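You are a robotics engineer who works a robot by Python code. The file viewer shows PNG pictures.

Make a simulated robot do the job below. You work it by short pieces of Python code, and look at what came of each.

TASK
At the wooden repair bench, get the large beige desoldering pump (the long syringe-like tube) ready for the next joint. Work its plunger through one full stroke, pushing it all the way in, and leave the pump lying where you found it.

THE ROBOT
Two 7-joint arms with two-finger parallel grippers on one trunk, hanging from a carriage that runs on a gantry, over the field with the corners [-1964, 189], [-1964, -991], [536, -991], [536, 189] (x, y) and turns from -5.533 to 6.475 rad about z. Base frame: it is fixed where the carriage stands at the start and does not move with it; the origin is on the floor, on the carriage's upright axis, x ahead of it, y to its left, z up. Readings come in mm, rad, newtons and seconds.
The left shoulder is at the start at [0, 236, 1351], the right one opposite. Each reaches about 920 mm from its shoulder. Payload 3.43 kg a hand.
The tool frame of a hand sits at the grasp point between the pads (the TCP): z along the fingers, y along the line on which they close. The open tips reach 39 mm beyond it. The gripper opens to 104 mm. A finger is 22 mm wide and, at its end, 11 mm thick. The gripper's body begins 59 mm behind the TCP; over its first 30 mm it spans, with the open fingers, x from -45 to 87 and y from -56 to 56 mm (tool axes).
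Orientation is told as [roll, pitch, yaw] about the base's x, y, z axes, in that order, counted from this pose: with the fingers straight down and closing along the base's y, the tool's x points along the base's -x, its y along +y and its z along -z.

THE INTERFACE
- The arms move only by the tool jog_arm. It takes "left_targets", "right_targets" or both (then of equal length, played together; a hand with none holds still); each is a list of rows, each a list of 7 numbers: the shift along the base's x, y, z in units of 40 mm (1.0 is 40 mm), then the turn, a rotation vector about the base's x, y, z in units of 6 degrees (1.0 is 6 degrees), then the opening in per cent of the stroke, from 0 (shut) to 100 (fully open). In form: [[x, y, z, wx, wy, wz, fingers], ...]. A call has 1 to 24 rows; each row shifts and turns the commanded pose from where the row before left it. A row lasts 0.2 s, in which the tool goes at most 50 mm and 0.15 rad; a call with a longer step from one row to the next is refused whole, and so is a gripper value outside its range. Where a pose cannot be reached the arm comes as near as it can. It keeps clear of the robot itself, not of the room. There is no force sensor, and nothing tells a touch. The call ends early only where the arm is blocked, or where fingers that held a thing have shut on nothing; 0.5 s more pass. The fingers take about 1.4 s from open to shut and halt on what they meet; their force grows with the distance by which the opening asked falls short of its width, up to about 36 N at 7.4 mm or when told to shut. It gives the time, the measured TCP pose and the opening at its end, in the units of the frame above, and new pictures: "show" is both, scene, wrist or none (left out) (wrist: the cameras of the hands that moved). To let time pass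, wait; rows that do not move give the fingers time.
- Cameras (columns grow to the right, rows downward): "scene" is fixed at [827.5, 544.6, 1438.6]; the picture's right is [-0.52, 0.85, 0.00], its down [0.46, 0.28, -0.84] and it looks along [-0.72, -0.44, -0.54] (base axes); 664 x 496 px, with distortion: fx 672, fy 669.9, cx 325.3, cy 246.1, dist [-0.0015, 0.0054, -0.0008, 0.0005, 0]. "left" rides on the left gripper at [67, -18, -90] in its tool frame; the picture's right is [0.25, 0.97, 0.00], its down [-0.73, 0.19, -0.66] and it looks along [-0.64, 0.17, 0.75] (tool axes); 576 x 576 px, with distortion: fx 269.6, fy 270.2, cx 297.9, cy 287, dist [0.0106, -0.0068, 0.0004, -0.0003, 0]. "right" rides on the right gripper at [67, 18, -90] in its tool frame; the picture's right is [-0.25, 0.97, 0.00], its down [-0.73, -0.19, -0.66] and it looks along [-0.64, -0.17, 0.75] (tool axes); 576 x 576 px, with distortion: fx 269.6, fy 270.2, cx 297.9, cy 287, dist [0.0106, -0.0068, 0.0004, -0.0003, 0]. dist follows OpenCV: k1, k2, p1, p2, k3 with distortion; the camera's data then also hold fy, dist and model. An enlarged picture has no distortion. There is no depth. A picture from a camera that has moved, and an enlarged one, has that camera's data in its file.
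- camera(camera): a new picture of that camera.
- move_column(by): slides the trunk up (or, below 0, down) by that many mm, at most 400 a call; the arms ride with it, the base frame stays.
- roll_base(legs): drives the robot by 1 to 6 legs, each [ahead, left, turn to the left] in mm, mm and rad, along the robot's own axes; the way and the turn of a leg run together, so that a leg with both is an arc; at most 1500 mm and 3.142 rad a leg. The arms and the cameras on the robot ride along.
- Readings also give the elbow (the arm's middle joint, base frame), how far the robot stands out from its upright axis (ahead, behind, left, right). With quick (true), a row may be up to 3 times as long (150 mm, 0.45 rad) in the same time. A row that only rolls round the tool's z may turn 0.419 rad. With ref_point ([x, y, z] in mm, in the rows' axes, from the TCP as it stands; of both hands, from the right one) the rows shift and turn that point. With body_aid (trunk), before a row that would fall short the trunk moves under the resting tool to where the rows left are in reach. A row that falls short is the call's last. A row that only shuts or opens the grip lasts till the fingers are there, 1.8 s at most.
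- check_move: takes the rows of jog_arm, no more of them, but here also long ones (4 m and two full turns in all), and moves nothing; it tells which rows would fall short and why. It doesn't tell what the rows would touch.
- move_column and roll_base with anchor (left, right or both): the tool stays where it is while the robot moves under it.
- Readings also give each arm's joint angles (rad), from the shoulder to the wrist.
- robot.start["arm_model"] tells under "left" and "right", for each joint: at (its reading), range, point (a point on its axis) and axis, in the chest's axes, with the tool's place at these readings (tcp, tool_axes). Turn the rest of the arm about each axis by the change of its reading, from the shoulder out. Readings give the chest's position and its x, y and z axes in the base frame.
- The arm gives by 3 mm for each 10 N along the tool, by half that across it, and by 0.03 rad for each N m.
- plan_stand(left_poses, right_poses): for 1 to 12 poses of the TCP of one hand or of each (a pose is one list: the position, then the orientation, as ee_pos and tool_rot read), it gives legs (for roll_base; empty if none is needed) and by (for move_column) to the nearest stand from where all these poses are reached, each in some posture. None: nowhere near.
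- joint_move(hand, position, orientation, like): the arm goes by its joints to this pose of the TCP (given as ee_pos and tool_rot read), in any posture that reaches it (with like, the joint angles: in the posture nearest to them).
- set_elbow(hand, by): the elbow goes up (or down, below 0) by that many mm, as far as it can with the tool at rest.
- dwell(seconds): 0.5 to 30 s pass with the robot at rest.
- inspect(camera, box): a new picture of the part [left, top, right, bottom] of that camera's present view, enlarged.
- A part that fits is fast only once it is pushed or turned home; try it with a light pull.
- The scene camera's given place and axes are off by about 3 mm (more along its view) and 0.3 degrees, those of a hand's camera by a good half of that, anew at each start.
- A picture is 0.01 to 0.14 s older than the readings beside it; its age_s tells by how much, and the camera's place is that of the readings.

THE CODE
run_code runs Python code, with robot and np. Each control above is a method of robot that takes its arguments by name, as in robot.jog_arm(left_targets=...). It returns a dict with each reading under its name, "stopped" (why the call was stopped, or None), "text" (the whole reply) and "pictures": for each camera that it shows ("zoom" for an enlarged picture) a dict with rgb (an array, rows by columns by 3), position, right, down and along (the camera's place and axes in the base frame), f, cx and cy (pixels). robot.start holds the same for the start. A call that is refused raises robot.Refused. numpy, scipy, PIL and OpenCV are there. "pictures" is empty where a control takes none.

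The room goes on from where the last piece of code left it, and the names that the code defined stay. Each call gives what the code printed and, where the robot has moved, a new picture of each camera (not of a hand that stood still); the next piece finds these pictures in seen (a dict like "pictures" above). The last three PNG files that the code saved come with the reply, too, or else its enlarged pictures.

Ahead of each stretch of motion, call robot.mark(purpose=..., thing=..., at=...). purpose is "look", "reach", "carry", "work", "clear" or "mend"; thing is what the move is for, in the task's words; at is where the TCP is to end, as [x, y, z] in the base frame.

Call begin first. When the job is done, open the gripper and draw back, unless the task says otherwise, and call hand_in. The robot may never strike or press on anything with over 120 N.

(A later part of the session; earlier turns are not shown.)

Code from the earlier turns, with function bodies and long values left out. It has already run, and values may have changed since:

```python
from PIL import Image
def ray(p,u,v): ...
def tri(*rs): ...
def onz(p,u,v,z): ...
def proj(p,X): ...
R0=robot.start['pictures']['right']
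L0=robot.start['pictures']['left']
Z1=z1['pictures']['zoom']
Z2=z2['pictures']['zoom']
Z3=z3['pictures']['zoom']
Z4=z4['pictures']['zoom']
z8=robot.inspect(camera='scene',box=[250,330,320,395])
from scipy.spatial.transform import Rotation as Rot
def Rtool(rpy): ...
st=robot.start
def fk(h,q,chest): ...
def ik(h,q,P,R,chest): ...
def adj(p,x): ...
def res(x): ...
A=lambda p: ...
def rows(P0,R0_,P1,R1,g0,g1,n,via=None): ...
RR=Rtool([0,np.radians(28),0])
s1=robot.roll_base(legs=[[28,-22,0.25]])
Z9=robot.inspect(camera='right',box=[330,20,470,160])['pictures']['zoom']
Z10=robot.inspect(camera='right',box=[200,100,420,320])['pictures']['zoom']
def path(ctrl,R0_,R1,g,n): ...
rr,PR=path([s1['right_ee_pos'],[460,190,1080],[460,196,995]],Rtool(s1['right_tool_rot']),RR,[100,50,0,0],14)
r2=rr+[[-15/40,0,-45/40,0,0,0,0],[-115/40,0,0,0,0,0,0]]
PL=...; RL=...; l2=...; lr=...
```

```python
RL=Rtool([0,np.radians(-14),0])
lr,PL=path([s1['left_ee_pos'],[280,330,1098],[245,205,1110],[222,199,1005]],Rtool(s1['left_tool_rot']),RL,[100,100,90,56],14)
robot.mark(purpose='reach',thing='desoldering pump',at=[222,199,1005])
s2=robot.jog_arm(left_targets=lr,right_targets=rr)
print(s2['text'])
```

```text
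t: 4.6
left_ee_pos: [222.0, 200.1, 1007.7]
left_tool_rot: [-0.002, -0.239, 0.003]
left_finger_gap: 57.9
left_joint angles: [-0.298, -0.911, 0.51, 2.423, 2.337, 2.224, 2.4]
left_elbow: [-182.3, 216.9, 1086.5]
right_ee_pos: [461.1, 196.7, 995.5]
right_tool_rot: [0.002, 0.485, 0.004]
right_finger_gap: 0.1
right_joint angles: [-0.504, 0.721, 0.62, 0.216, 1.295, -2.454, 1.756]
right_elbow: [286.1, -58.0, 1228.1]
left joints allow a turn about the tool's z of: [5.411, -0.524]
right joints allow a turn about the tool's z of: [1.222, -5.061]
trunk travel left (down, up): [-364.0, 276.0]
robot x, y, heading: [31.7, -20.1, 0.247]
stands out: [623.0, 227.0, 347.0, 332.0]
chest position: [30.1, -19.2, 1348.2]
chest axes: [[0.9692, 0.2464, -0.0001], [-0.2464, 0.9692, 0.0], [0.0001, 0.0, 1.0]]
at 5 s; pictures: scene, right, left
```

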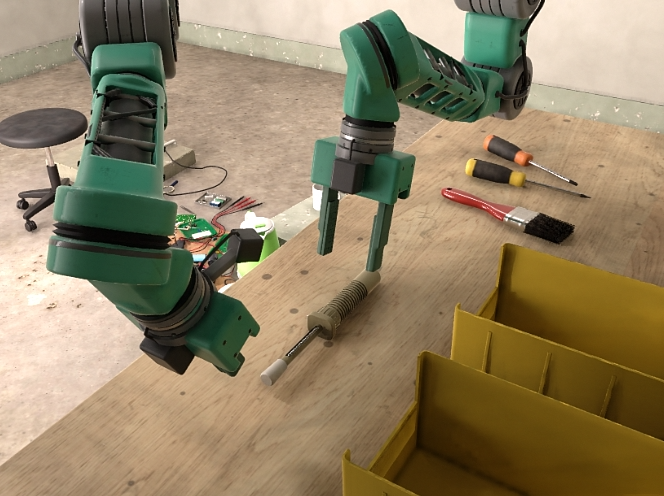

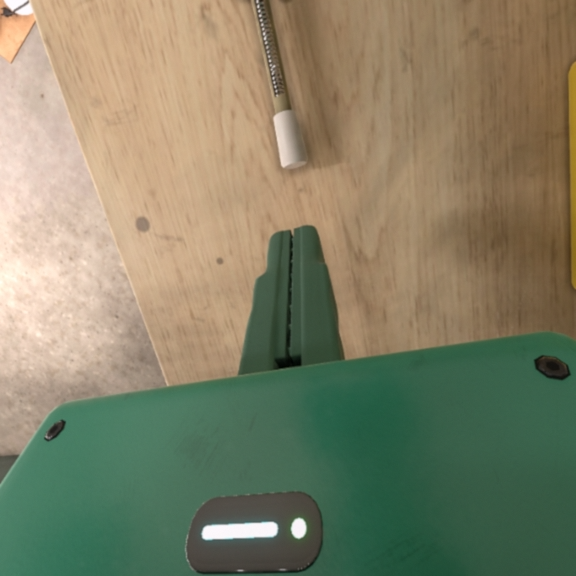

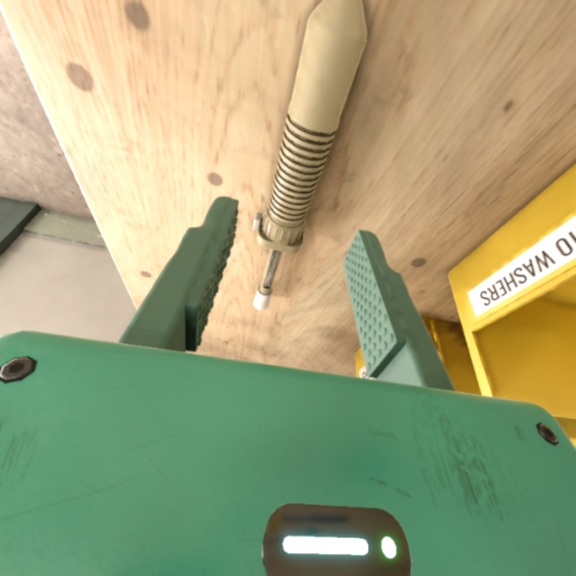

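```python
R2=seen['right'];S2=seen['scene'];L2=seen['left']
Z11=robot.inspect(camera='left',box=[190,150,390,330])['pictures']['zoom']
Z12=robot.inspect(camera='left',box=[230,0,410,180])['pictures']['zoom']
Z13=robot.inspect(camera='right',box=[200,85,380,265])['pictures']['zoom']
for h,Z in (('right',Z13),('left',Z11)):
    P=np.array(s2[h+'_ee_pos']);R=Rtool(s2[h+'_tool_rot']);g=s2[h+'_finger_gap']/2
    for sy in (-1,1):
        for sx in (-1,1):
            X=P+R@np.array([11*sx,g*sy,39])
            print(h,sy,sx,X,proj(Z,X))
```

```text
right -1 -1 [452.649 196.694 955.869] [339.283 510.41 ]
right -1 1 [433.187 196.616 966.126] [306.439 393.738]
right 1 -1 [452.649 196.794 955.87 ] [339.846 510.284]
right 1 1 [433.186 196.716 966.126] [307.057 393.585]
left -1 -1 [241.993 171.132 972.469] [153.351 264.095]
left -1 1 [220.619 171.068 967.261] [169.887 151.678]
left 1 -1 [241.847 229.032 972.356] [445.337 329.826]
left 1 1 [220.472 228.967 967.148] [489.832 231.781]
at 5 s; pictures: 031_zoom.png, 032_zoom.png, 033_zoom.png
```

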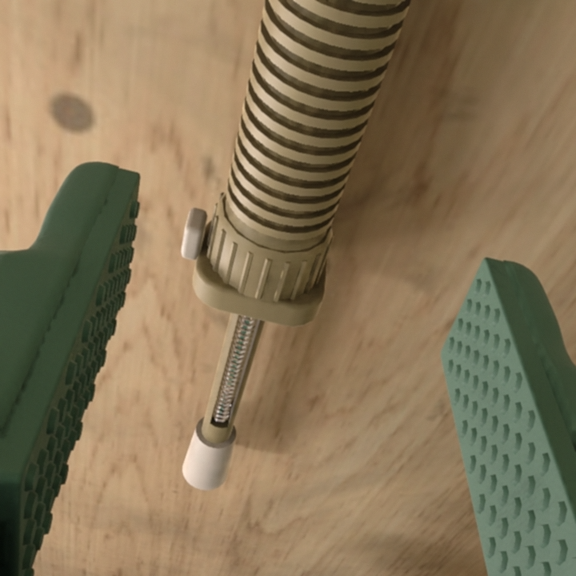

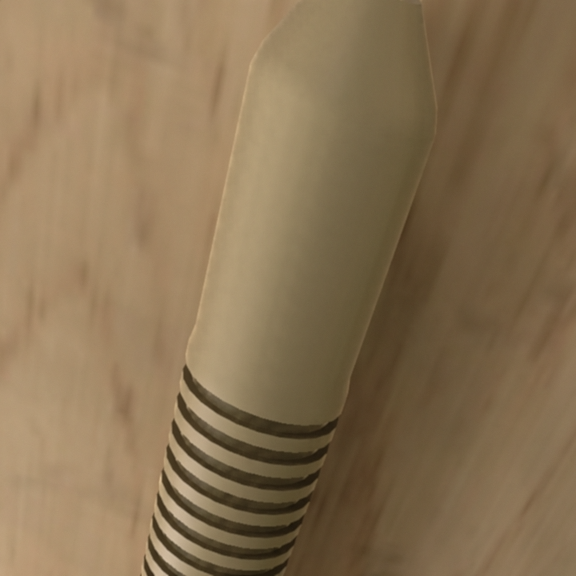

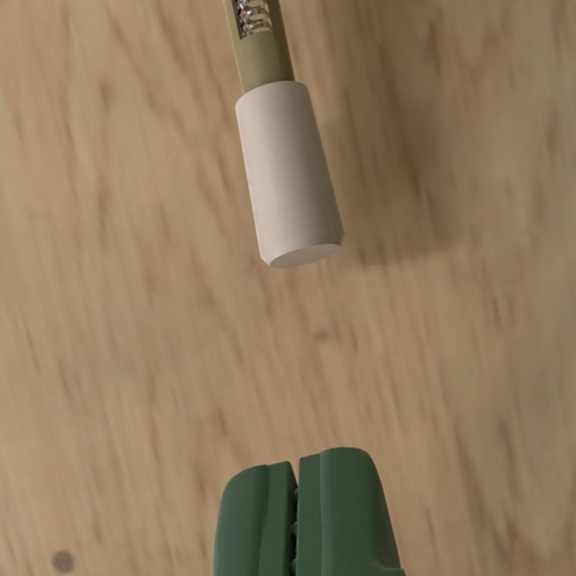

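```python
def intool(s,h,Z,uv,x=11):
    P=np.array(s[h+'_ee_pos']);R=Rtool(s[h+'_tool_rot']);o,d=ray(Z,*uv)
    d=R.T@d;o2=R.T@(o-P);o=np.array([67,18 if h=='right' else -18,-90.])
    return o+d*(x-o[0])/d[0],o2
print('R shut',intool(s2,'right',Z13,(296,459)))
print('L 58',intool(s2,'left',Z11,(140,174)),intool(s2,'left',Z11,(486,258)),intool(s2,'left',Z11,(442,349),-11))
print('R open',intool(st,'right',R0,(399,185)),intool(st,'right',R0,(199,234)),intool(st,'right',R0,(216,264),-11))
print('L open',intool(st,'left',L0,(192,181)),intool(st,'left',L0,(397,232)),intool(st,'left',L0,(378,262),-11))
print('knob end',tri(ray(Z13,305,256),ray(A(z8['pictures']['zoom']),188,383)))
print('knob mid',tri(ray(A(Z1),180,405),ray(Z2,262,328),ray(Z9,282,423),ray(Z13,287,170),ray(Z11,209,455)))
print('knob mid',tri(ray(Z2,262,328),ray(Z9,282,423),ray(Z13,287,170),ray(Z11,209,455)))
print('knot',tri(ray(Z13,62,561),ray(Z10,285,237),ray(Z4,241,313)))
print('knot L',tri(ray(Z11,72,112),ray(A(Z1),246,202)))
for z in (913,916):
    print(z)
    for Z,a,b in ((Z12,(250,68),(436,125)),(Z12,(187,360),(347,395)),(Z11,(262,20),(395,50)),(Z11,(230,180),(337,207))):
        pa,pb=onz(Z,*a,z),onz(Z,*b,z);print(pa,pb,(pa+pb)/2)
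    print('button',onz(Z11,194,234,z),'flange',onz(Z11,260,283,z))
Z14=robot.inspect(camera='scene',box=[290,200,410,345])['pictures']['zoom']
```

```text
R shut (array([11.   ,  1.082, 16.475]), array([ 67.688,  15.652, -88.864]))
L 58 (array([ 11.   , -30.765,  27.677]), array([ 66.901, -19.42 , -89.339])) (array([11.   , 27.748, 27.845]), array([ 66.901, -19.42 , -89.339])) (array([-11.   ,  28.771,  31.442]), array([ 66.901, -19.42 , -89.339]))
R open (array([11.   , 51.064, 33.231]), array([ 67.7  ,  16.009, -91.116])) (array([ 11.   , -49.421,  33.375]), array([ 67.7  ,  16.009, -91.116])) (array([-11.   , -51.436,  37.027]), array([ 67.7  ,  16.009, -91.116]))
L open (array([ 11.   , -53.885,  35.693]), array([ 66.809, -19.133, -89.333])) (array([11.   , 50.182, 35.611]), array([ 66.809, -19.133, -89.333])) (array([-11.   ,  50.646,  38.558]), array([ 66.809, -19.133, -89.333]))
knob end (array([402.555, 197.459, 915.589]), [0.9065403645958642, 0.9065403645959671])
knob mid (array([388.767, 197.024, 917.636]), [2.148767665532895, 1.319645228386114, 0.5850954361280845, 1.4521826722148183, 1.2801904772268207])
knob mid (array([388.757, 196.321, 918.664]), [1.0770500505791198, 0.49174331191657406, 1.4169597580640898, 0.5582636735268913])
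knot (array([455.287, 119.763, 900.292]), [1.6014509688059477, 0.626780469541711, 1.58362134054796])
knot L (array([266.924, 140.896, 899.19 ]), [1.708745246354906, 1.7087452463548556])
913
[165.173 182.507 913.   ] [163.891 209.867 913.   ] [164.532 196.187 913.   ]
[203.345 182.248 913.   ] [201.008 210.933 913.   ] [202.177 196.591 913.   ]
[223.174 182.052 913.   ] [221.386 211.38  913.   ] [222.28  196.716 913.   ]
[265.779 182.375 913.   ] [265.821 211.043 913.   ] [265.8   196.709 913.   ]
button [286.512 175.776 913.   ] flange [299.173 197.056 913.   ]
916
[164.643 182.473 916.   ] [163.384 209.337 916.   ] [164.014 195.905 916.   ]
[202.124 182.219 916.   ] [199.829 210.384 916.   ] [200.977 196.301 916.   ]
[221.594 182.025 916.   ] [219.838 210.823 916.   ] [220.716 196.424 916.   ]
[263.427 182.343 916.   ] [263.469 210.491 916.   ] [263.448 196.417 916.   ]
button [283.785 175.863 916.   ] flange [296.217 196.758 916.   ]
at 5 s; pictures: 034_zoom.png
```

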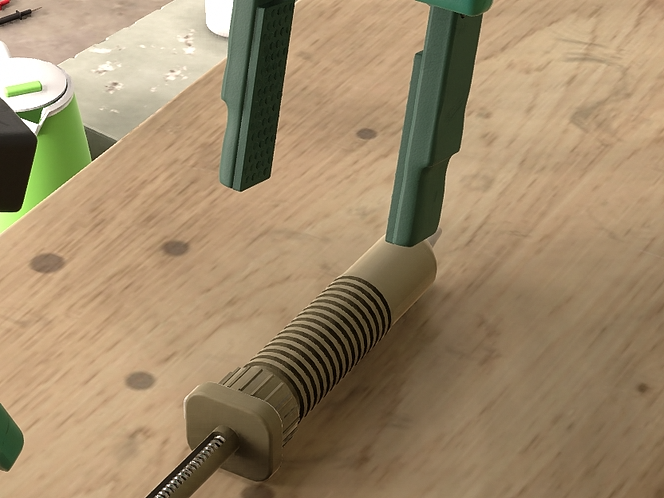

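```python
print(onz(Z13,305,256,917))
lr,PL=path([[222,200.1,1007],[233,198.8,934.5]],RL,RL,[50,44,44],8)
rr,PR=path([[460.7,196.6,995.3],[445,198,950],[431,198,930]],RR,RR,[0,0],8)
robot.mark(purpose='reach',thing='desoldering pump',at=[233,199,934])
s3=robot.jog_arm(left_targets=lr,right_targets=rr)
print(s3['text'])
```

```text
[403.485 196.923 917.   ]
t: 6.7
left_ee_pos: [231.3, 198.9, 933.9]
left_tool_rot: [0.004, -0.247, 0.003]
left_finger_gap: 46.0
left_joint angles: [-0.311, -0.859, 0.363, 2.321, 2.501, 1.923, 2.583]
left_elbow: [-194.1, 220.4, 1084.0]
right_ee_pos: [430.7, 199.4, 929.3]
right_tool_rot: [0.002, 0.483, 0.006]
right_finger_gap: 0.1
right_joint angles: [-0.539, 0.613, 0.538, 0.346, 1.206, -2.323, 1.674]
right_elbow: [270.1, -66.4, 1184.0]
left joints allow a turn about the tool's z of: [5.585, -0.349]
right joints allow a turn about the tool's z of: [1.396, -4.887]
trunk travel left (down, up): [-364.0, 276.0]
robot x, y, heading: [31.7, -20.1, 0.247]
stands out: [597.0, 231.0, 350.0, 333.0]
chest position: [30.3, -19.2, 1348.3]
chest axes: [[0.9692, 0.2464, 0.0001], [-0.2464, 0.9692, 0.0], [-0.0001, 0.0, 1.0]]
at 7 s; pictures: scene, right, left
```

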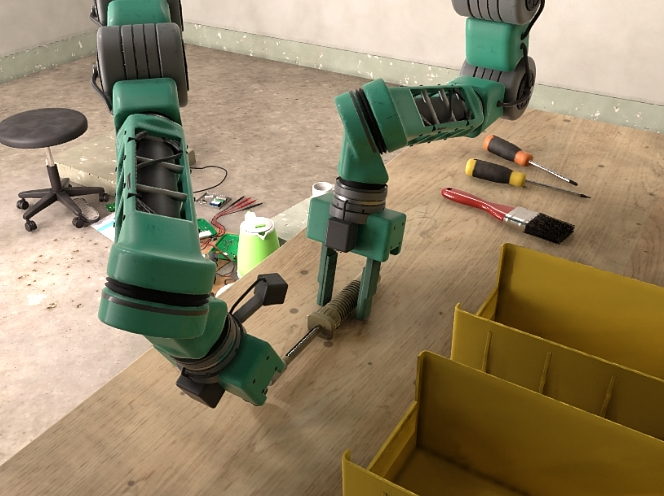

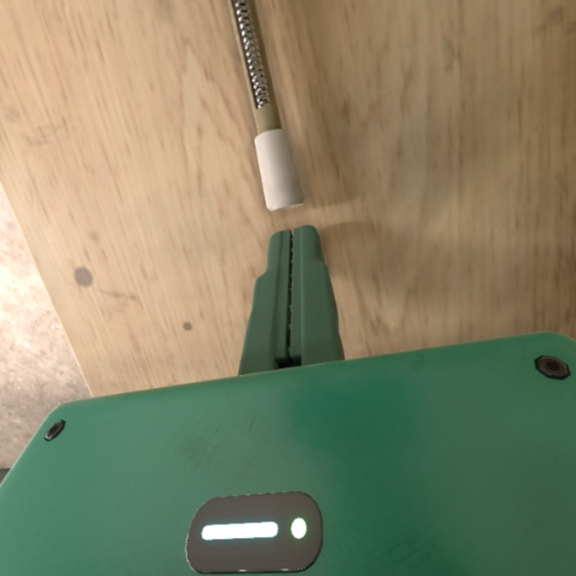

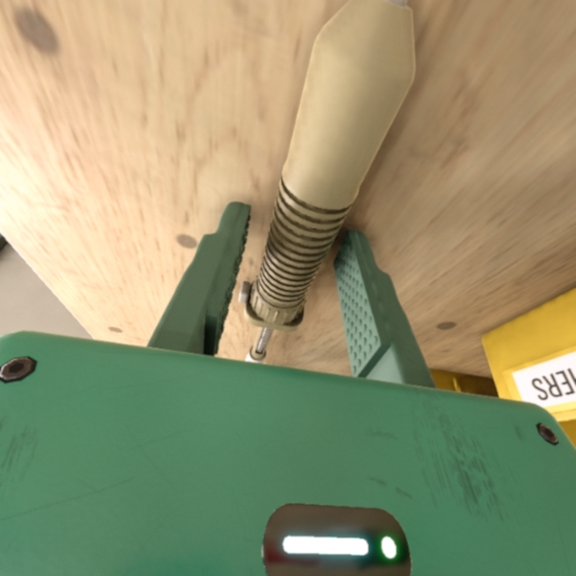

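```python
R3=seen['right'];L3=seen['left']
Z15=robot.inspect(camera='right',box=[200,85,380,265])['pictures']['zoom']
robot.mark(purpose='reach',thing='desoldering pump',at=[233,199,934])
s4=robot.jog_arm(left_targets=[[0,0,0,0,0,0,0]])
print(s4['text'])
Z16=robot.inspect(camera='right',box=[200,85,380,265])['pictures']['zoom']
Z17=robot.inspect(camera='scene',box=[240,270,400,400])['pictures']['zoom']
Z18=robot.inspect(camera='left',box=[190,170,390,370])['pictures']['zoom']
```

```text
t: 7.9
left_ee_pos: [231.1, 199.0, 934.0]
left_tool_rot: [0.005, -0.248, -0.002]
left_finger_gap: 28.8
left_joint angles: [-0.309, -0.86, 0.363, 2.323, 2.503, 1.923, 2.578]
left_elbow: [-194.1, 220.4, 1084.0]
right_ee_pos: [430.8, 199.3, 929.5]
right_tool_rot: [0.003, 0.483, 0.004]
right_finger_gap: 0.1
right_joint angles: [-0.539, 0.613, 0.538, 0.346, 1.206, -2.323, 1.674]
right_elbow: [270.1, -66.4, 1184.0]
left joints allow a turn about the tool's z of: [5.585, -0.349]
trunk travel left (down, up): [-364.0, 276.0]
robot x, y, heading: [31.7, -20.1, 0.247]
stands out: [597.0, 231.0, 350.0, 333.0]
chest position: [30.2, -19.2, 1348.3]
chest axes: [[0.9692, 0.2464, 0.0], [-0.2464, 0.9692, 0.0], [0.0, 0.0, 1.0]]
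at 8 s; pictures: scene, left, 039_zoom.png, 040_zoom.png, 041_zoom.png
```

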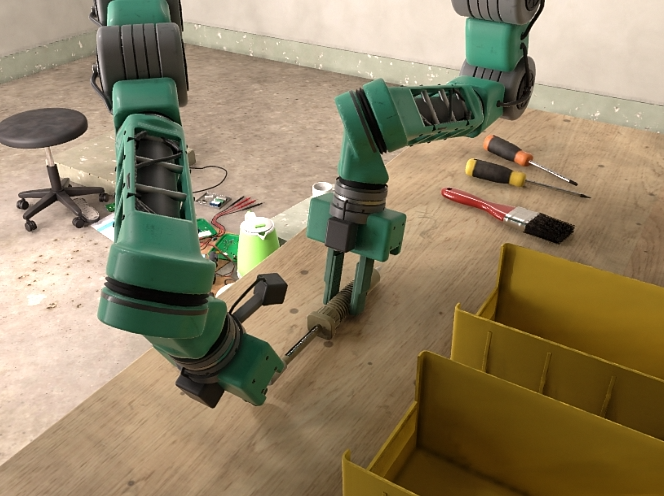

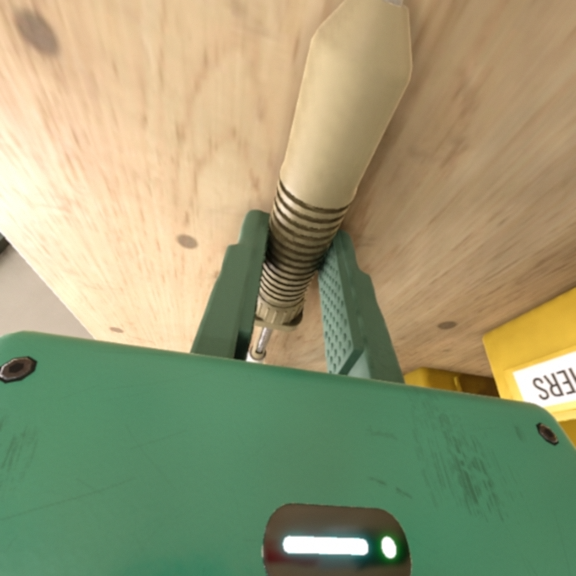

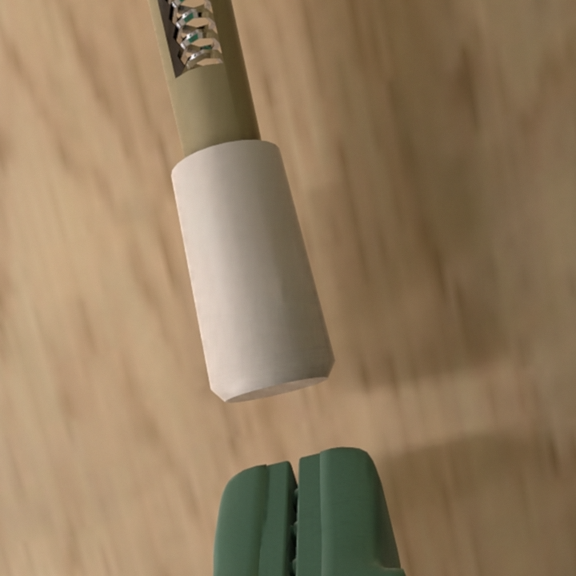

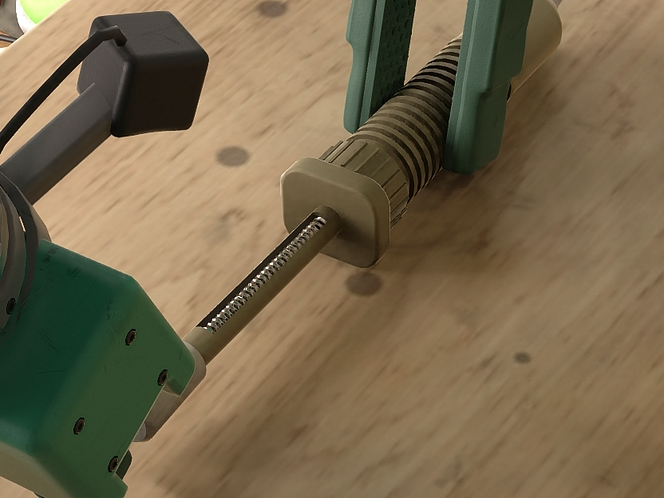

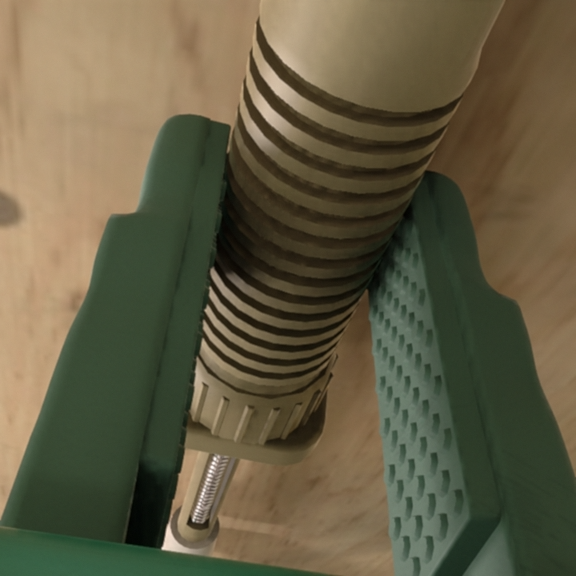

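```python
print('knob end',tri(ray(Z16,277,390),ray(Z13,305,256),ray(A(z8['pictures']['zoom']),188,383)))
R4=robot.camera(camera='right')['pictures']['right']
Z19=robot.inspect(camera='right',box=[180,0,340,160])['pictures']['zoom']
for z in (915,917,919):
    print(z,'end',onz(Z16,277,390,z),'front',onz(Z16,225,160,z),'tip',onz(Z16,296,459,z),'rod',onz(R4,241,2,z))
    print('  knob width',np.linalg.norm(onz(Z16,210,388,z)-onz(Z16,335,362,z)),np.linalg.norm(onz(Z13,260,257,z)-onz(Z13,344,236,z)),np.linalg.norm(onz(Z9,226,490,z)-onz(Z9,308,491,z)))
    print('  flange',onz(A(Z17),326,219,z))
print(robot.check_move(right_targets=[[-50/40,0,0,0,0,0,0],[-40/40,0,0,0,0,0,0],[-10/40,0,0,0,0,0,0],[-10/40,0,0,0,0,0,0]])['text'])
```

```text
knob end (array([402.687, 197.582, 915.769]), [0.13988379457461955, 0.9316277113869409, 0.8921502440810279])
915 end [402.705 197.59  915.   ] front [372.378 197.536 915.   ] tip [412.575 198.089 915.   ] rod [324.14  197.741 915.   ]
  knob width 18.155402987805616 17.808972769237695 18.31715500062584
  flange [294.555 197.755 915.   ]
917 end [402.86  197.877 917.   ] front [373.016 197.823 917.   ] tip [412.573 198.368 917.   ] rod [325.546 198.026 917.   ]
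  knob width 17.866304214114443 17.622198015496334 18.183793842994756
  flange [296.595 199.069 917.   ]
919 end [403.014 198.164 919.   ] front [373.653 198.111 919.   ] tip [412.57  198.646 919.   ] rod [326.951 198.31  919.   ]
  knob width 17.577205440423246 17.435423261754973 18.050432685363702
  flange [298.635 200.384 919.   ]
every row is in reach
at 8 s; pictures: scene, 044_zoom.png
```

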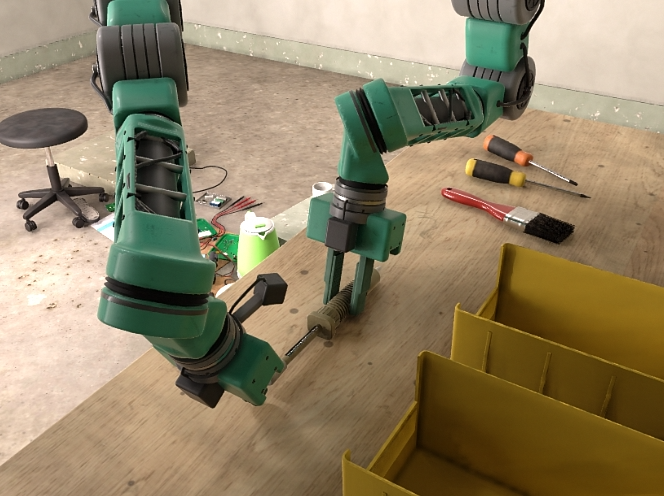

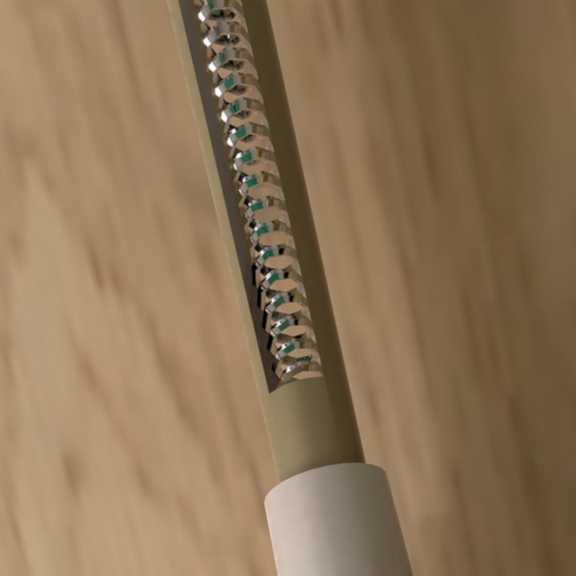

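```python
robot.mark(purpose='work',thing='plunger of the desoldering pump',at=[359,199,929])
steps=[3,5,5,6,7,8,8,8,8,6,5,3]
s5=robot.jog_arm(right_targets=[[-d/40,-0.6*d/72/40,-0.7*d/72/40,0,0,0,0] for d in steps])
print(s5['text'])
Z20=robot.inspect(camera='right',box=[150,25,390,265])['pictures']['zoom']
Z21=robot.inspect(camera='scene',box=[240,270,400,400])['pictures']['zoom']
Z22=robot.inspect(camera='left',box=[190,170,390,370])['pictures']['zoom']
```

```text
t: 10.7
left_ee_pos: [227.9, 197.4, 934.0]
left_tool_rot: [-0.001, -0.243, 0.0]
left_finger_gap: 28.8
left_joint angles: [-0.307, -0.867, 0.361, 2.33, 2.506, 1.923, 2.576]
left_elbow: [-197.5, 219.2, 1087.0]
right_ee_pos: [363.2, 196.7, 929.1]
right_tool_rot: [0.0, 0.475, 0.001]
right_finger_gap: 0.1
right_joint angles: [-0.625, 0.258, 0.873, 0.442, 1.276, -2.382, 1.827]
right_elbow: [220.8, -92.8, 1158.9]
right joints allow a turn about the tool's z of: [1.222, -5.061]
trunk travel left (down, up): [-364.0, 276.0]
robot x, y, heading: [31.7, -20.1, 0.247]
stands out: [524.0, 233.0, 350.0, 335.0]
chest position: [30.1, -19.2, 1348.3]
chest axes: [[0.9692, 0.2464, 0.0], [-0.2464, 0.9692, 0.0], [0.0, 0.0001, 1.0]]
at 11 s; pictures: scene, right, left, 048_zoom.png, 049_zoom.png, 050_zoom.png
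```

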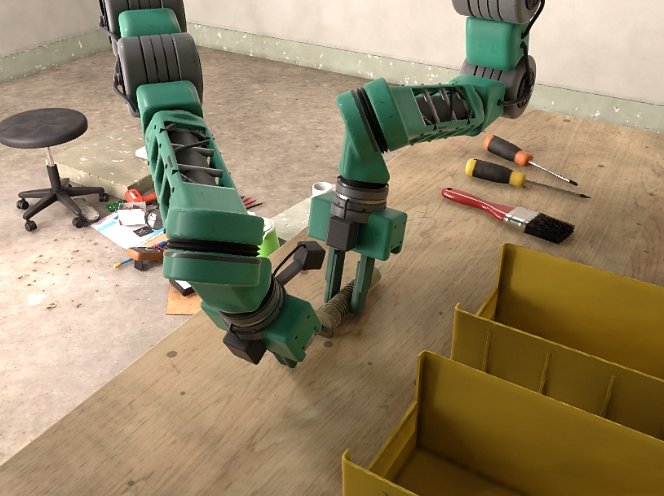

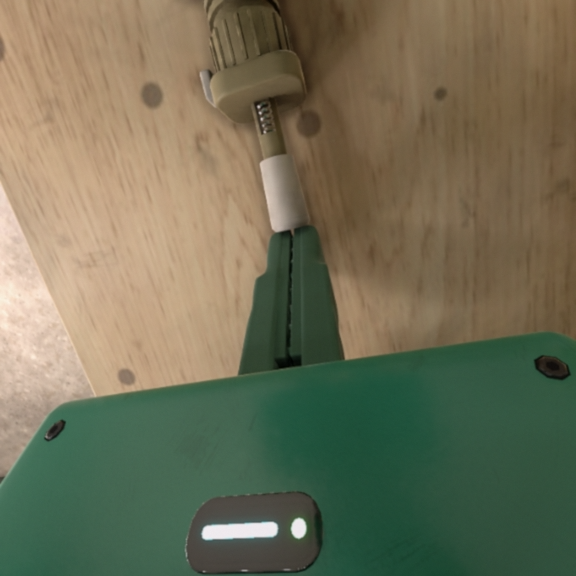

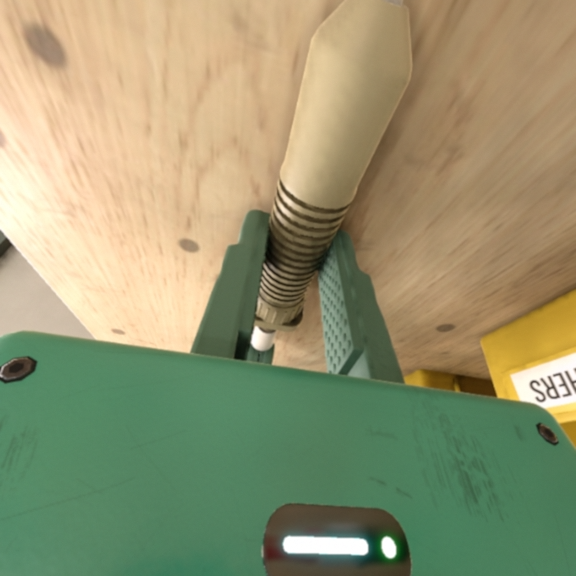

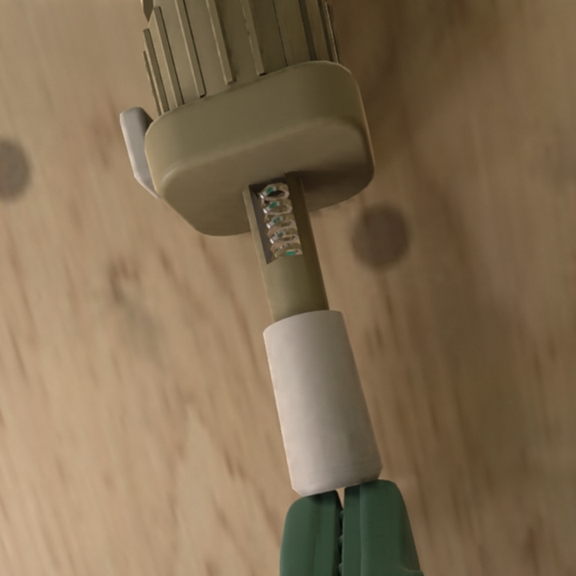

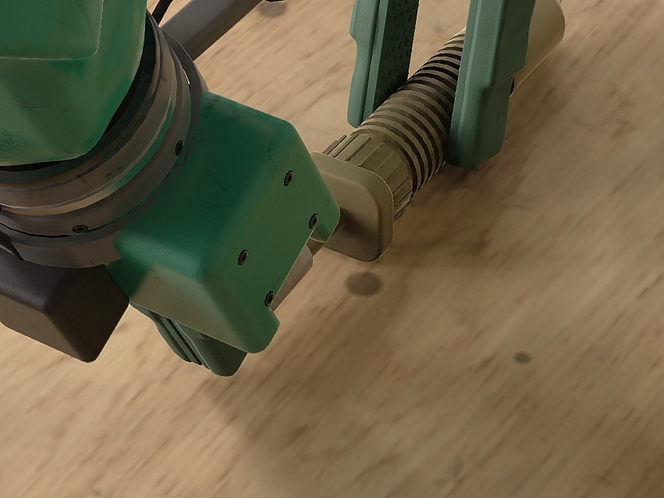

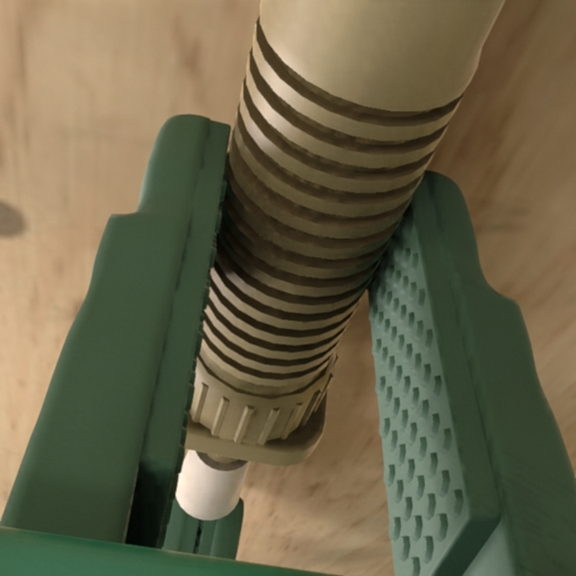

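```python
a=onz(Z20,272,183,916);b=onz(Z20,303,323,916);print(a,b,b[0]-a[0])
rem=min(b[0]-a[0],25)
robot.mark(purpose='work',thing='plunger of the desoldering pump',at=[363-rem,197,929])
w=np.array([3,5,5,4,3,2,2.]);w*=rem/w.sum()
s6=robot.jog_arm(right_targets=[[-float(d)/40,0,0,0,0,0,0] for d in w])
print(s6['text'])
Z23=robot.inspect(camera='right',box=[180,65,380,265])['pictures']['zoom']
Z24=robot.inspect(camera='left',box=[190,170,390,370])['pictures']['zoom']
```

```text
[292.261 197.082 916.   ] [315.31  196.881 916.   ] 23.04809354159454
t: 12.4
left_ee_pos: [226.7, 196.4, 933.7]
left_tool_rot: [-0.001, -0.239, -0.002]
left_finger_gap: 28.8
left_joint angles: [-0.307, -0.867, 0.361, 2.328, 2.505, 1.93, 2.573]
left_elbow: [-197.5, 219.2, 1087.0]
right_ee_pos: [341.7, 196.1, 931.1]
right_tool_rot: [0.0, 0.473, 0.001]
right_finger_gap: 0.1
right_joint angles: [-0.653, 0.171, 0.946, 0.469, 1.285, -2.388, 1.864]
right_elbow: [202.9, -97.1, 1152.8]
right joints allow a turn about the tool's z of: [1.222, -5.236]
trunk travel left (down, up): [-364.0, 276.0]
robot x, y, heading: [31.7, -20.1, 0.247]
stands out: [503.0, 233.0, 350.0, 335.0]
chest position: [30.2, -19.2, 1348.4]
chest axes: [[0.9692, 0.2464, 0.0], [-0.2464, 0.9692, 0.0], [0.0, 0.0, 1.0]]
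at 12 s; pictures: scene, right, 053_zoom.png, 054_zoom.png
```

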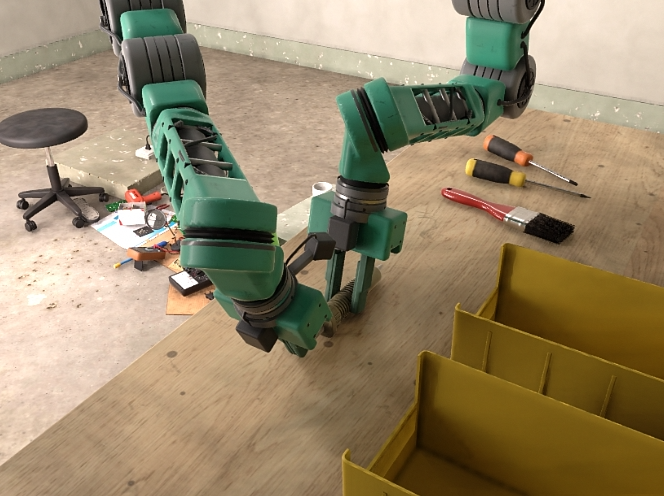

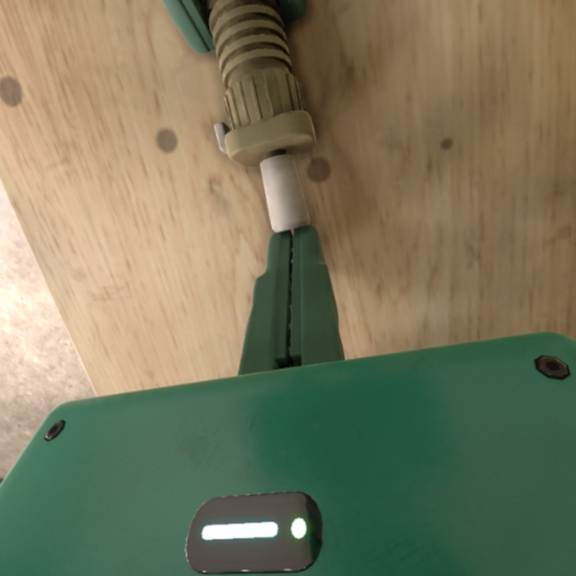

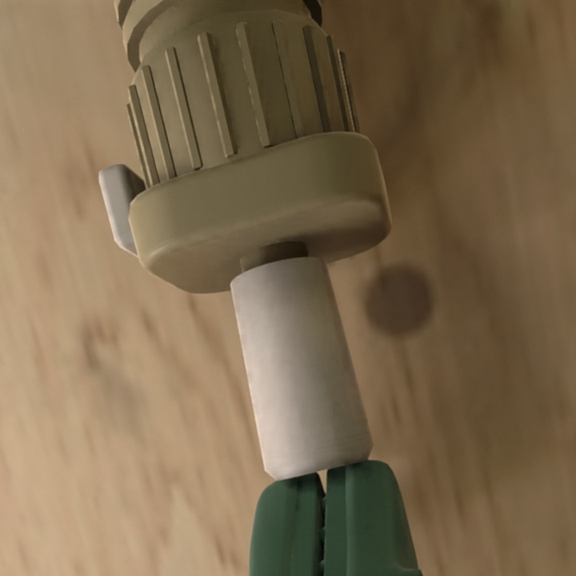

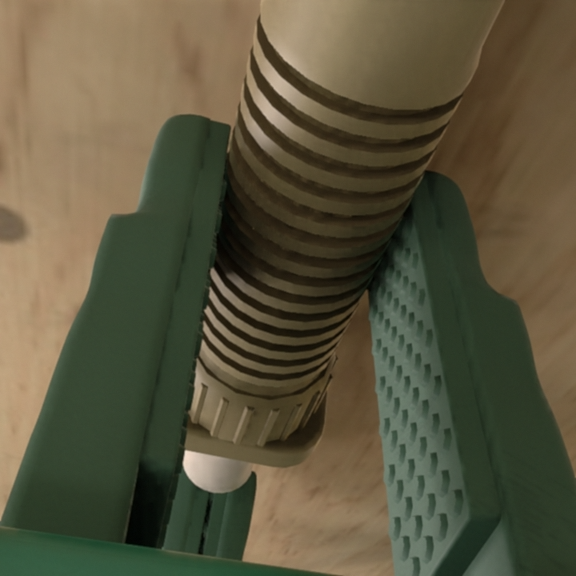

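```python
print(onz(Z23,274,245,922),onz(Z23,280,260,925))
robot.mark(purpose='work',thing='plunger of the desoldering pump',at=[337,196,930])
s7=robot.jog_arm(right_targets=[[-d/40,0,0,0,0,0,0] for d in (2,2,1.2)])
print(s7['text'])
Z25=robot.inspect(camera='right',box=[180,65,380,265])['pictures']['zoom']
Z26=robot.inspect(camera='left',box=[190,170,390,370])['pictures']['zoom']
```

```text
[291.872 196.749 922.   ] [294.679 197.519 925.   ]
t: 13.4
left_ee_pos: [223.9, 197.2, 934.7]
left_tool_rot: [-0.003, -0.232, 0.001]
left_finger_gap: 28.8
left_joint angles: [-0.307, -0.881, 0.377, 2.325, 2.501, 1.937, 2.569]
left_elbow: [-194.0, 220.7, 1084.7]
right_ee_pos: [339.8, 197.7, 931.4]
right_tool_rot: [0.001, 0.463, -0.002]
right_finger_gap: 0.1
right_joint angles: [-0.658, 0.155, 0.937, 0.511, 1.292, -2.402, 1.885]
right_elbow: [202.5, -104.5, 1148.5]
right joints allow a turn about the tool's z of: [1.222, -5.236]
trunk travel left (down, up): [-364.0, 276.0]
robot x, y, heading: [31.7, -20.1, 0.247]
stands out: [499.0, 234.0, 351.0, 335.0]
chest position: [30.2, -19.1, 1348.0]
chest axes: [[0.9692, 0.2464, 0.0], [-0.2464, 0.9692, 0.0], [0.0, 0.0, 1.0]]
at 13 s; pictures: scene, 057_zoom.png, 058_zoom.png
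```

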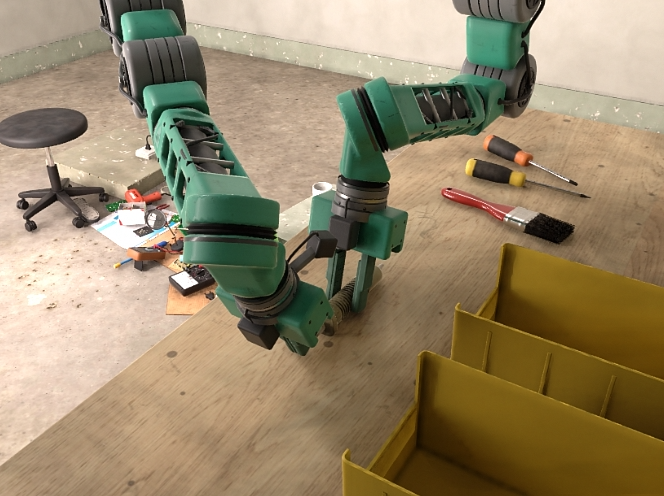

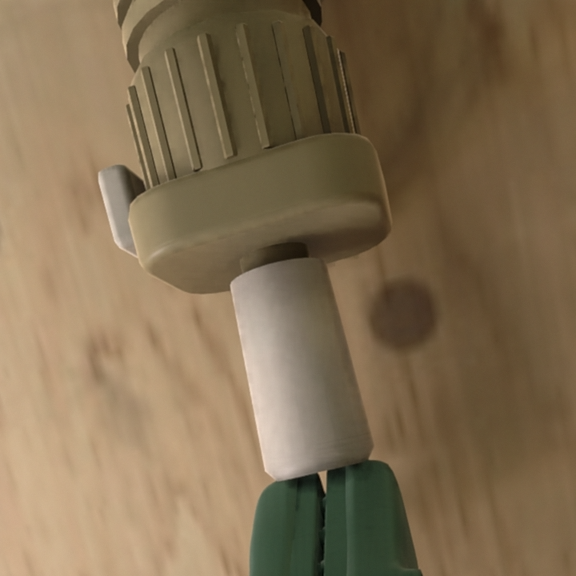

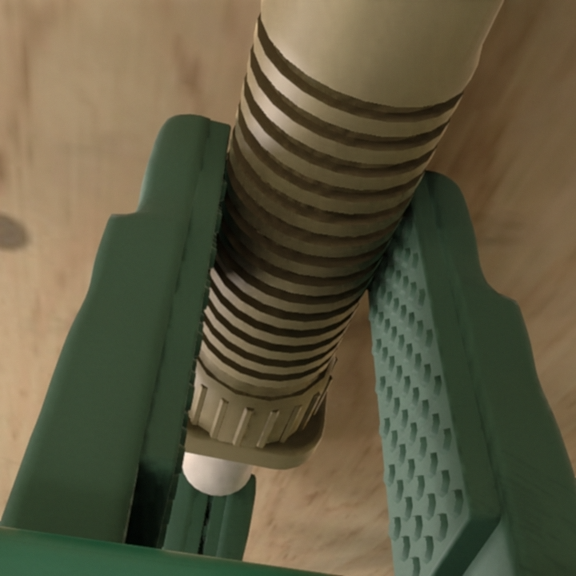

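```python
robot.mark(purpose='clear',thing='plunger of the desoldering pump',at=[360,198,929])
s8=robot.jog_arm(right_targets=[[d/40,0,0,0,0,0,0] for d in (3,5,6,6,6,4)])
print(s8['text'])
Z27=robot.inspect(camera='right',box=[150,25,390,265])['pictures']['zoom']
```

```text
t: 15.1
left_ee_pos: [231.7, 198.5, 934.2]
left_tool_rot: [0.001, -0.239, 0.001]
left_finger_gap: 28.8
left_joint angles: [-0.307, -0.864, 0.384, 2.309, 2.494, 1.941, 2.567]
left_elbow: [-190.6, 219.6, 1084.0]
right_ee_pos: [360.7, 197.0, 928.5]
right_tool_rot: [0.0, 0.489, -0.001]
right_finger_gap: 0.1
right_joint angles: [-0.625, 0.264, 0.857, 0.447, 1.292, -2.393, 1.838]
right_elbow: [219.2, -90.2, 1159.4]
right joints allow a turn about the tool's z of: [1.222, -5.061]
trunk travel left (down, up): [-364.0, 276.0]
robot x, y, heading: [31.7, -20.1, 0.247]
stands out: [523.0, 229.0, 349.0, 335.0]
chest position: [30.2, -19.1, 1348.1]
chest axes: [[0.9692, 0.2464, 0.0], [-0.2464, 0.9692, 0.0001], [0.0, -0.0001, 1.0]]
at 15 s; pictures: scene, right, left, 061_zoom.png
```

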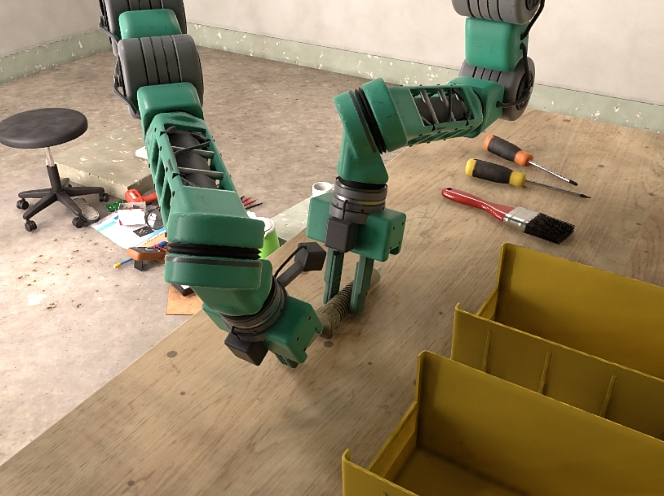

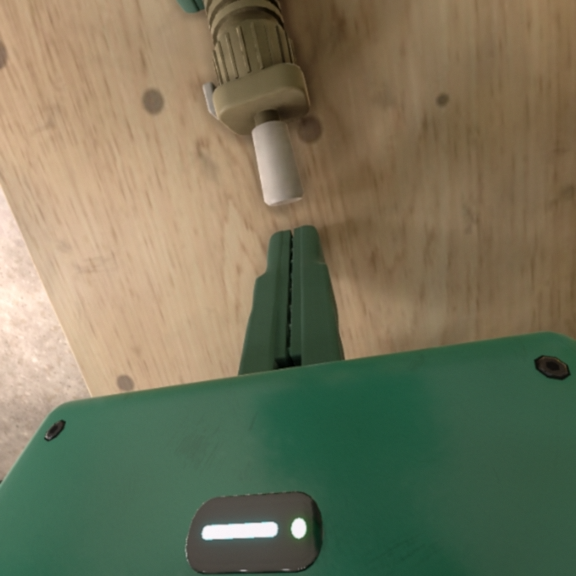

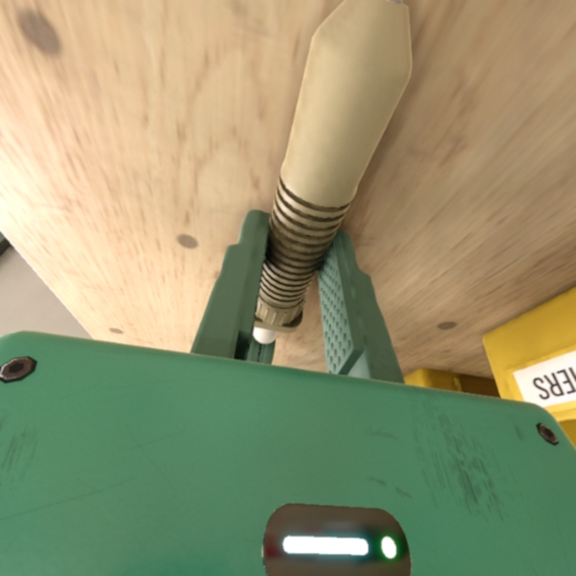

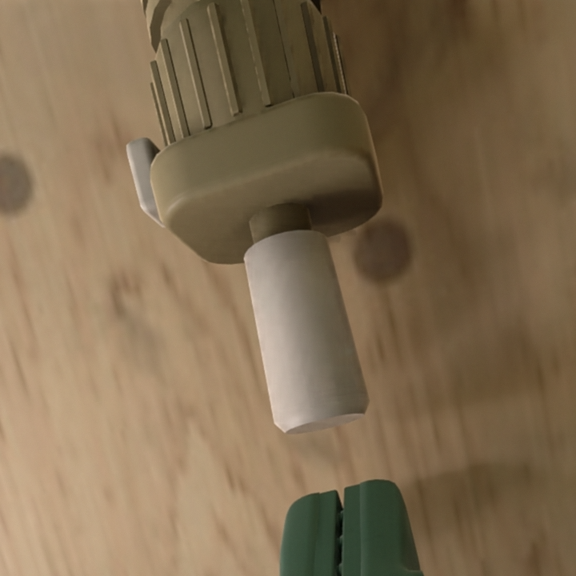

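```python
lr,PL=path([[232,198.6,934],[232,198.6,1040]],RL,RL,[44,44,75,100],10)
rr,PR=path([[361,197,929],[385,197,990],[425,150,1050]],RR,Rtool([0,np.radians(15),0]),[0,0,55,100],10)
c=robot.check_move(left_targets=lr,right_targets=rr)['text'];print(c)
if 'every row is in reach' in c:
    robot.mark(purpose='clear',thing='desoldering pump',at=[232,199,1040])
    s9=robot.jog_arm(left_targets=[[0,0,0,0,0,0,44]])
    print(s9['left_finger_gap'],s9['stopped'])
    if s9['left_finger_gap']>40:
        s10=robot.jog_arm(left_targets=lr,right_targets=rr)
        print(s10['text'])
        Z28=robot.inspect(camera='scene',box=[240,250,400,400])['pictures']['zoom']
        Image.fromarray(np.hstack([Z1['rgb'],Z28['rgb']])).save('cmp.png')
```

```text
every row is in reach
45.3 None
t: 18.5
left_ee_pos: [231.3, 198.2, 1038.2]
left_tool_rot: [-0.005, -0.241, 0.001]
left_finger_gap: 103.7
left_joint angles: [-0.3, -0.831, 0.538, 2.421, 2.213, 2.414, 2.269]
left_elbow: [-157.2, 213.9, 1079.6]
right_ee_pos: [425.7, 150.3, 1048.8]
right_tool_rot: [0.002, 0.266, -0.003]
right_finger_gap: 103.8
right_joint angles: [-0.543, 0.113, 1.297, 0.394, 1.292, -2.625, 1.946]
right_elbow: [217.9, -117.3, 1205.8]
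left joints allow a turn about the tool's z of: [5.411, -0.873]
right joints allow a turn about the tool's z of: [1.222, -5.061]
trunk travel left (down, up): [-364.0, 276.0]
robot x, y, heading: [31.7, -20.1, 0.247]
stands out: [535.0, 204.0, 343.0, 333.0]
chest position: [29.6, -18.6, 1354.2]
chest axes: [[0.9692, 0.2464, 0.0001], [-0.2464, 0.9692, 0.0], [-0.0001, -0.0001, 1.0]]
at 19 s; pictures: scene, right, left, cmp.png
```

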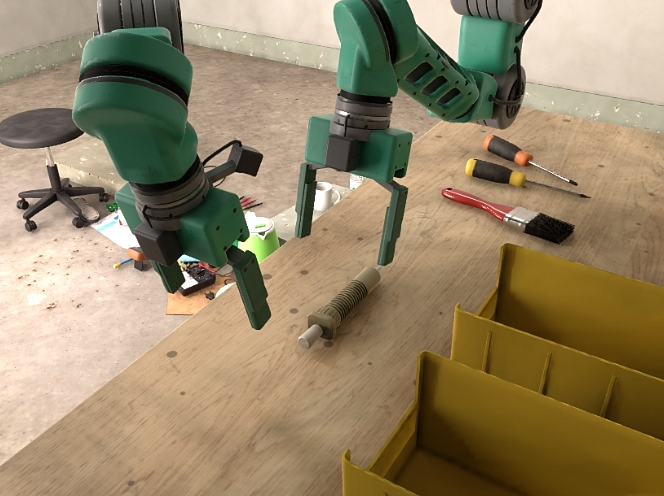

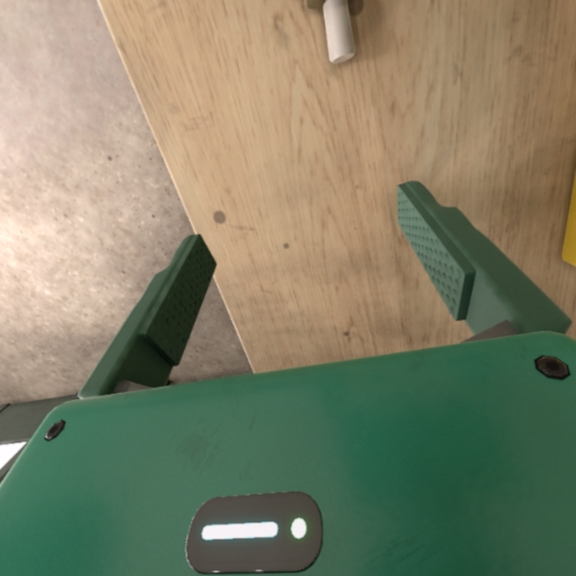

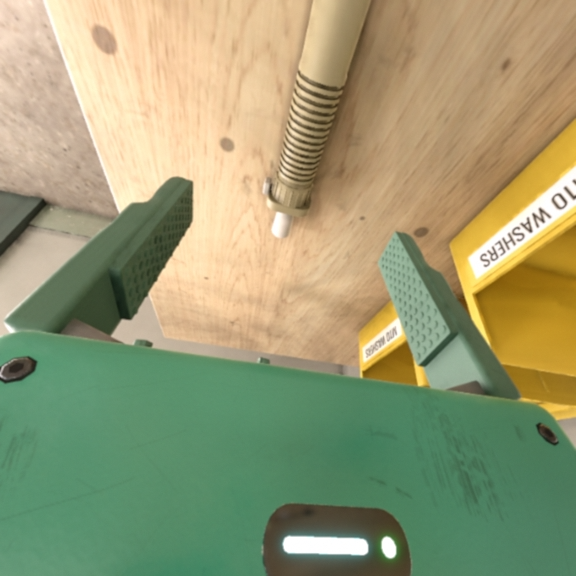

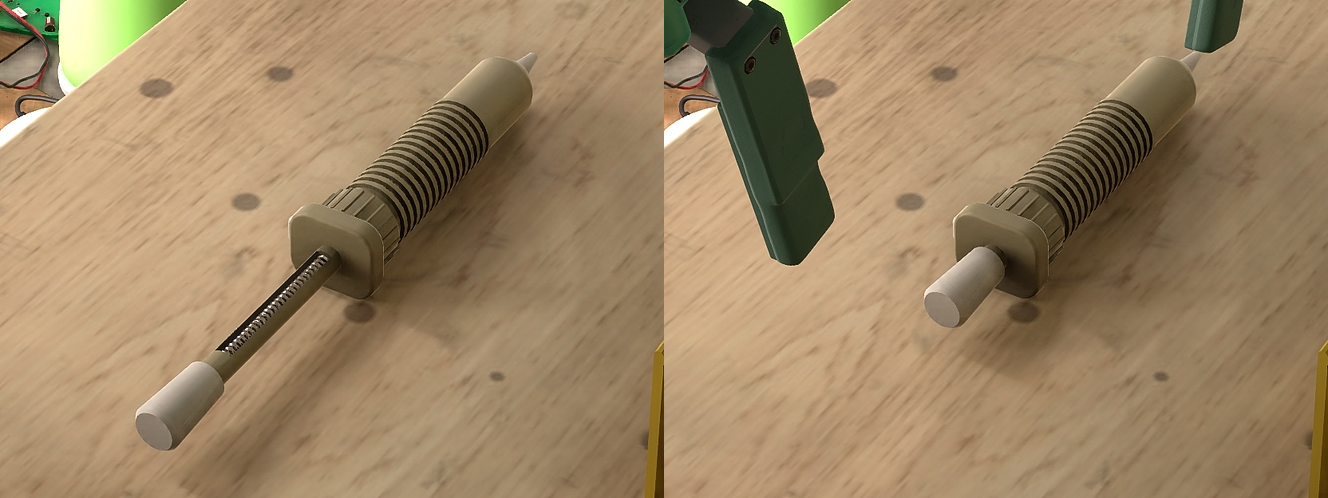

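Request:
hand_in()

```text
Handed in.
```

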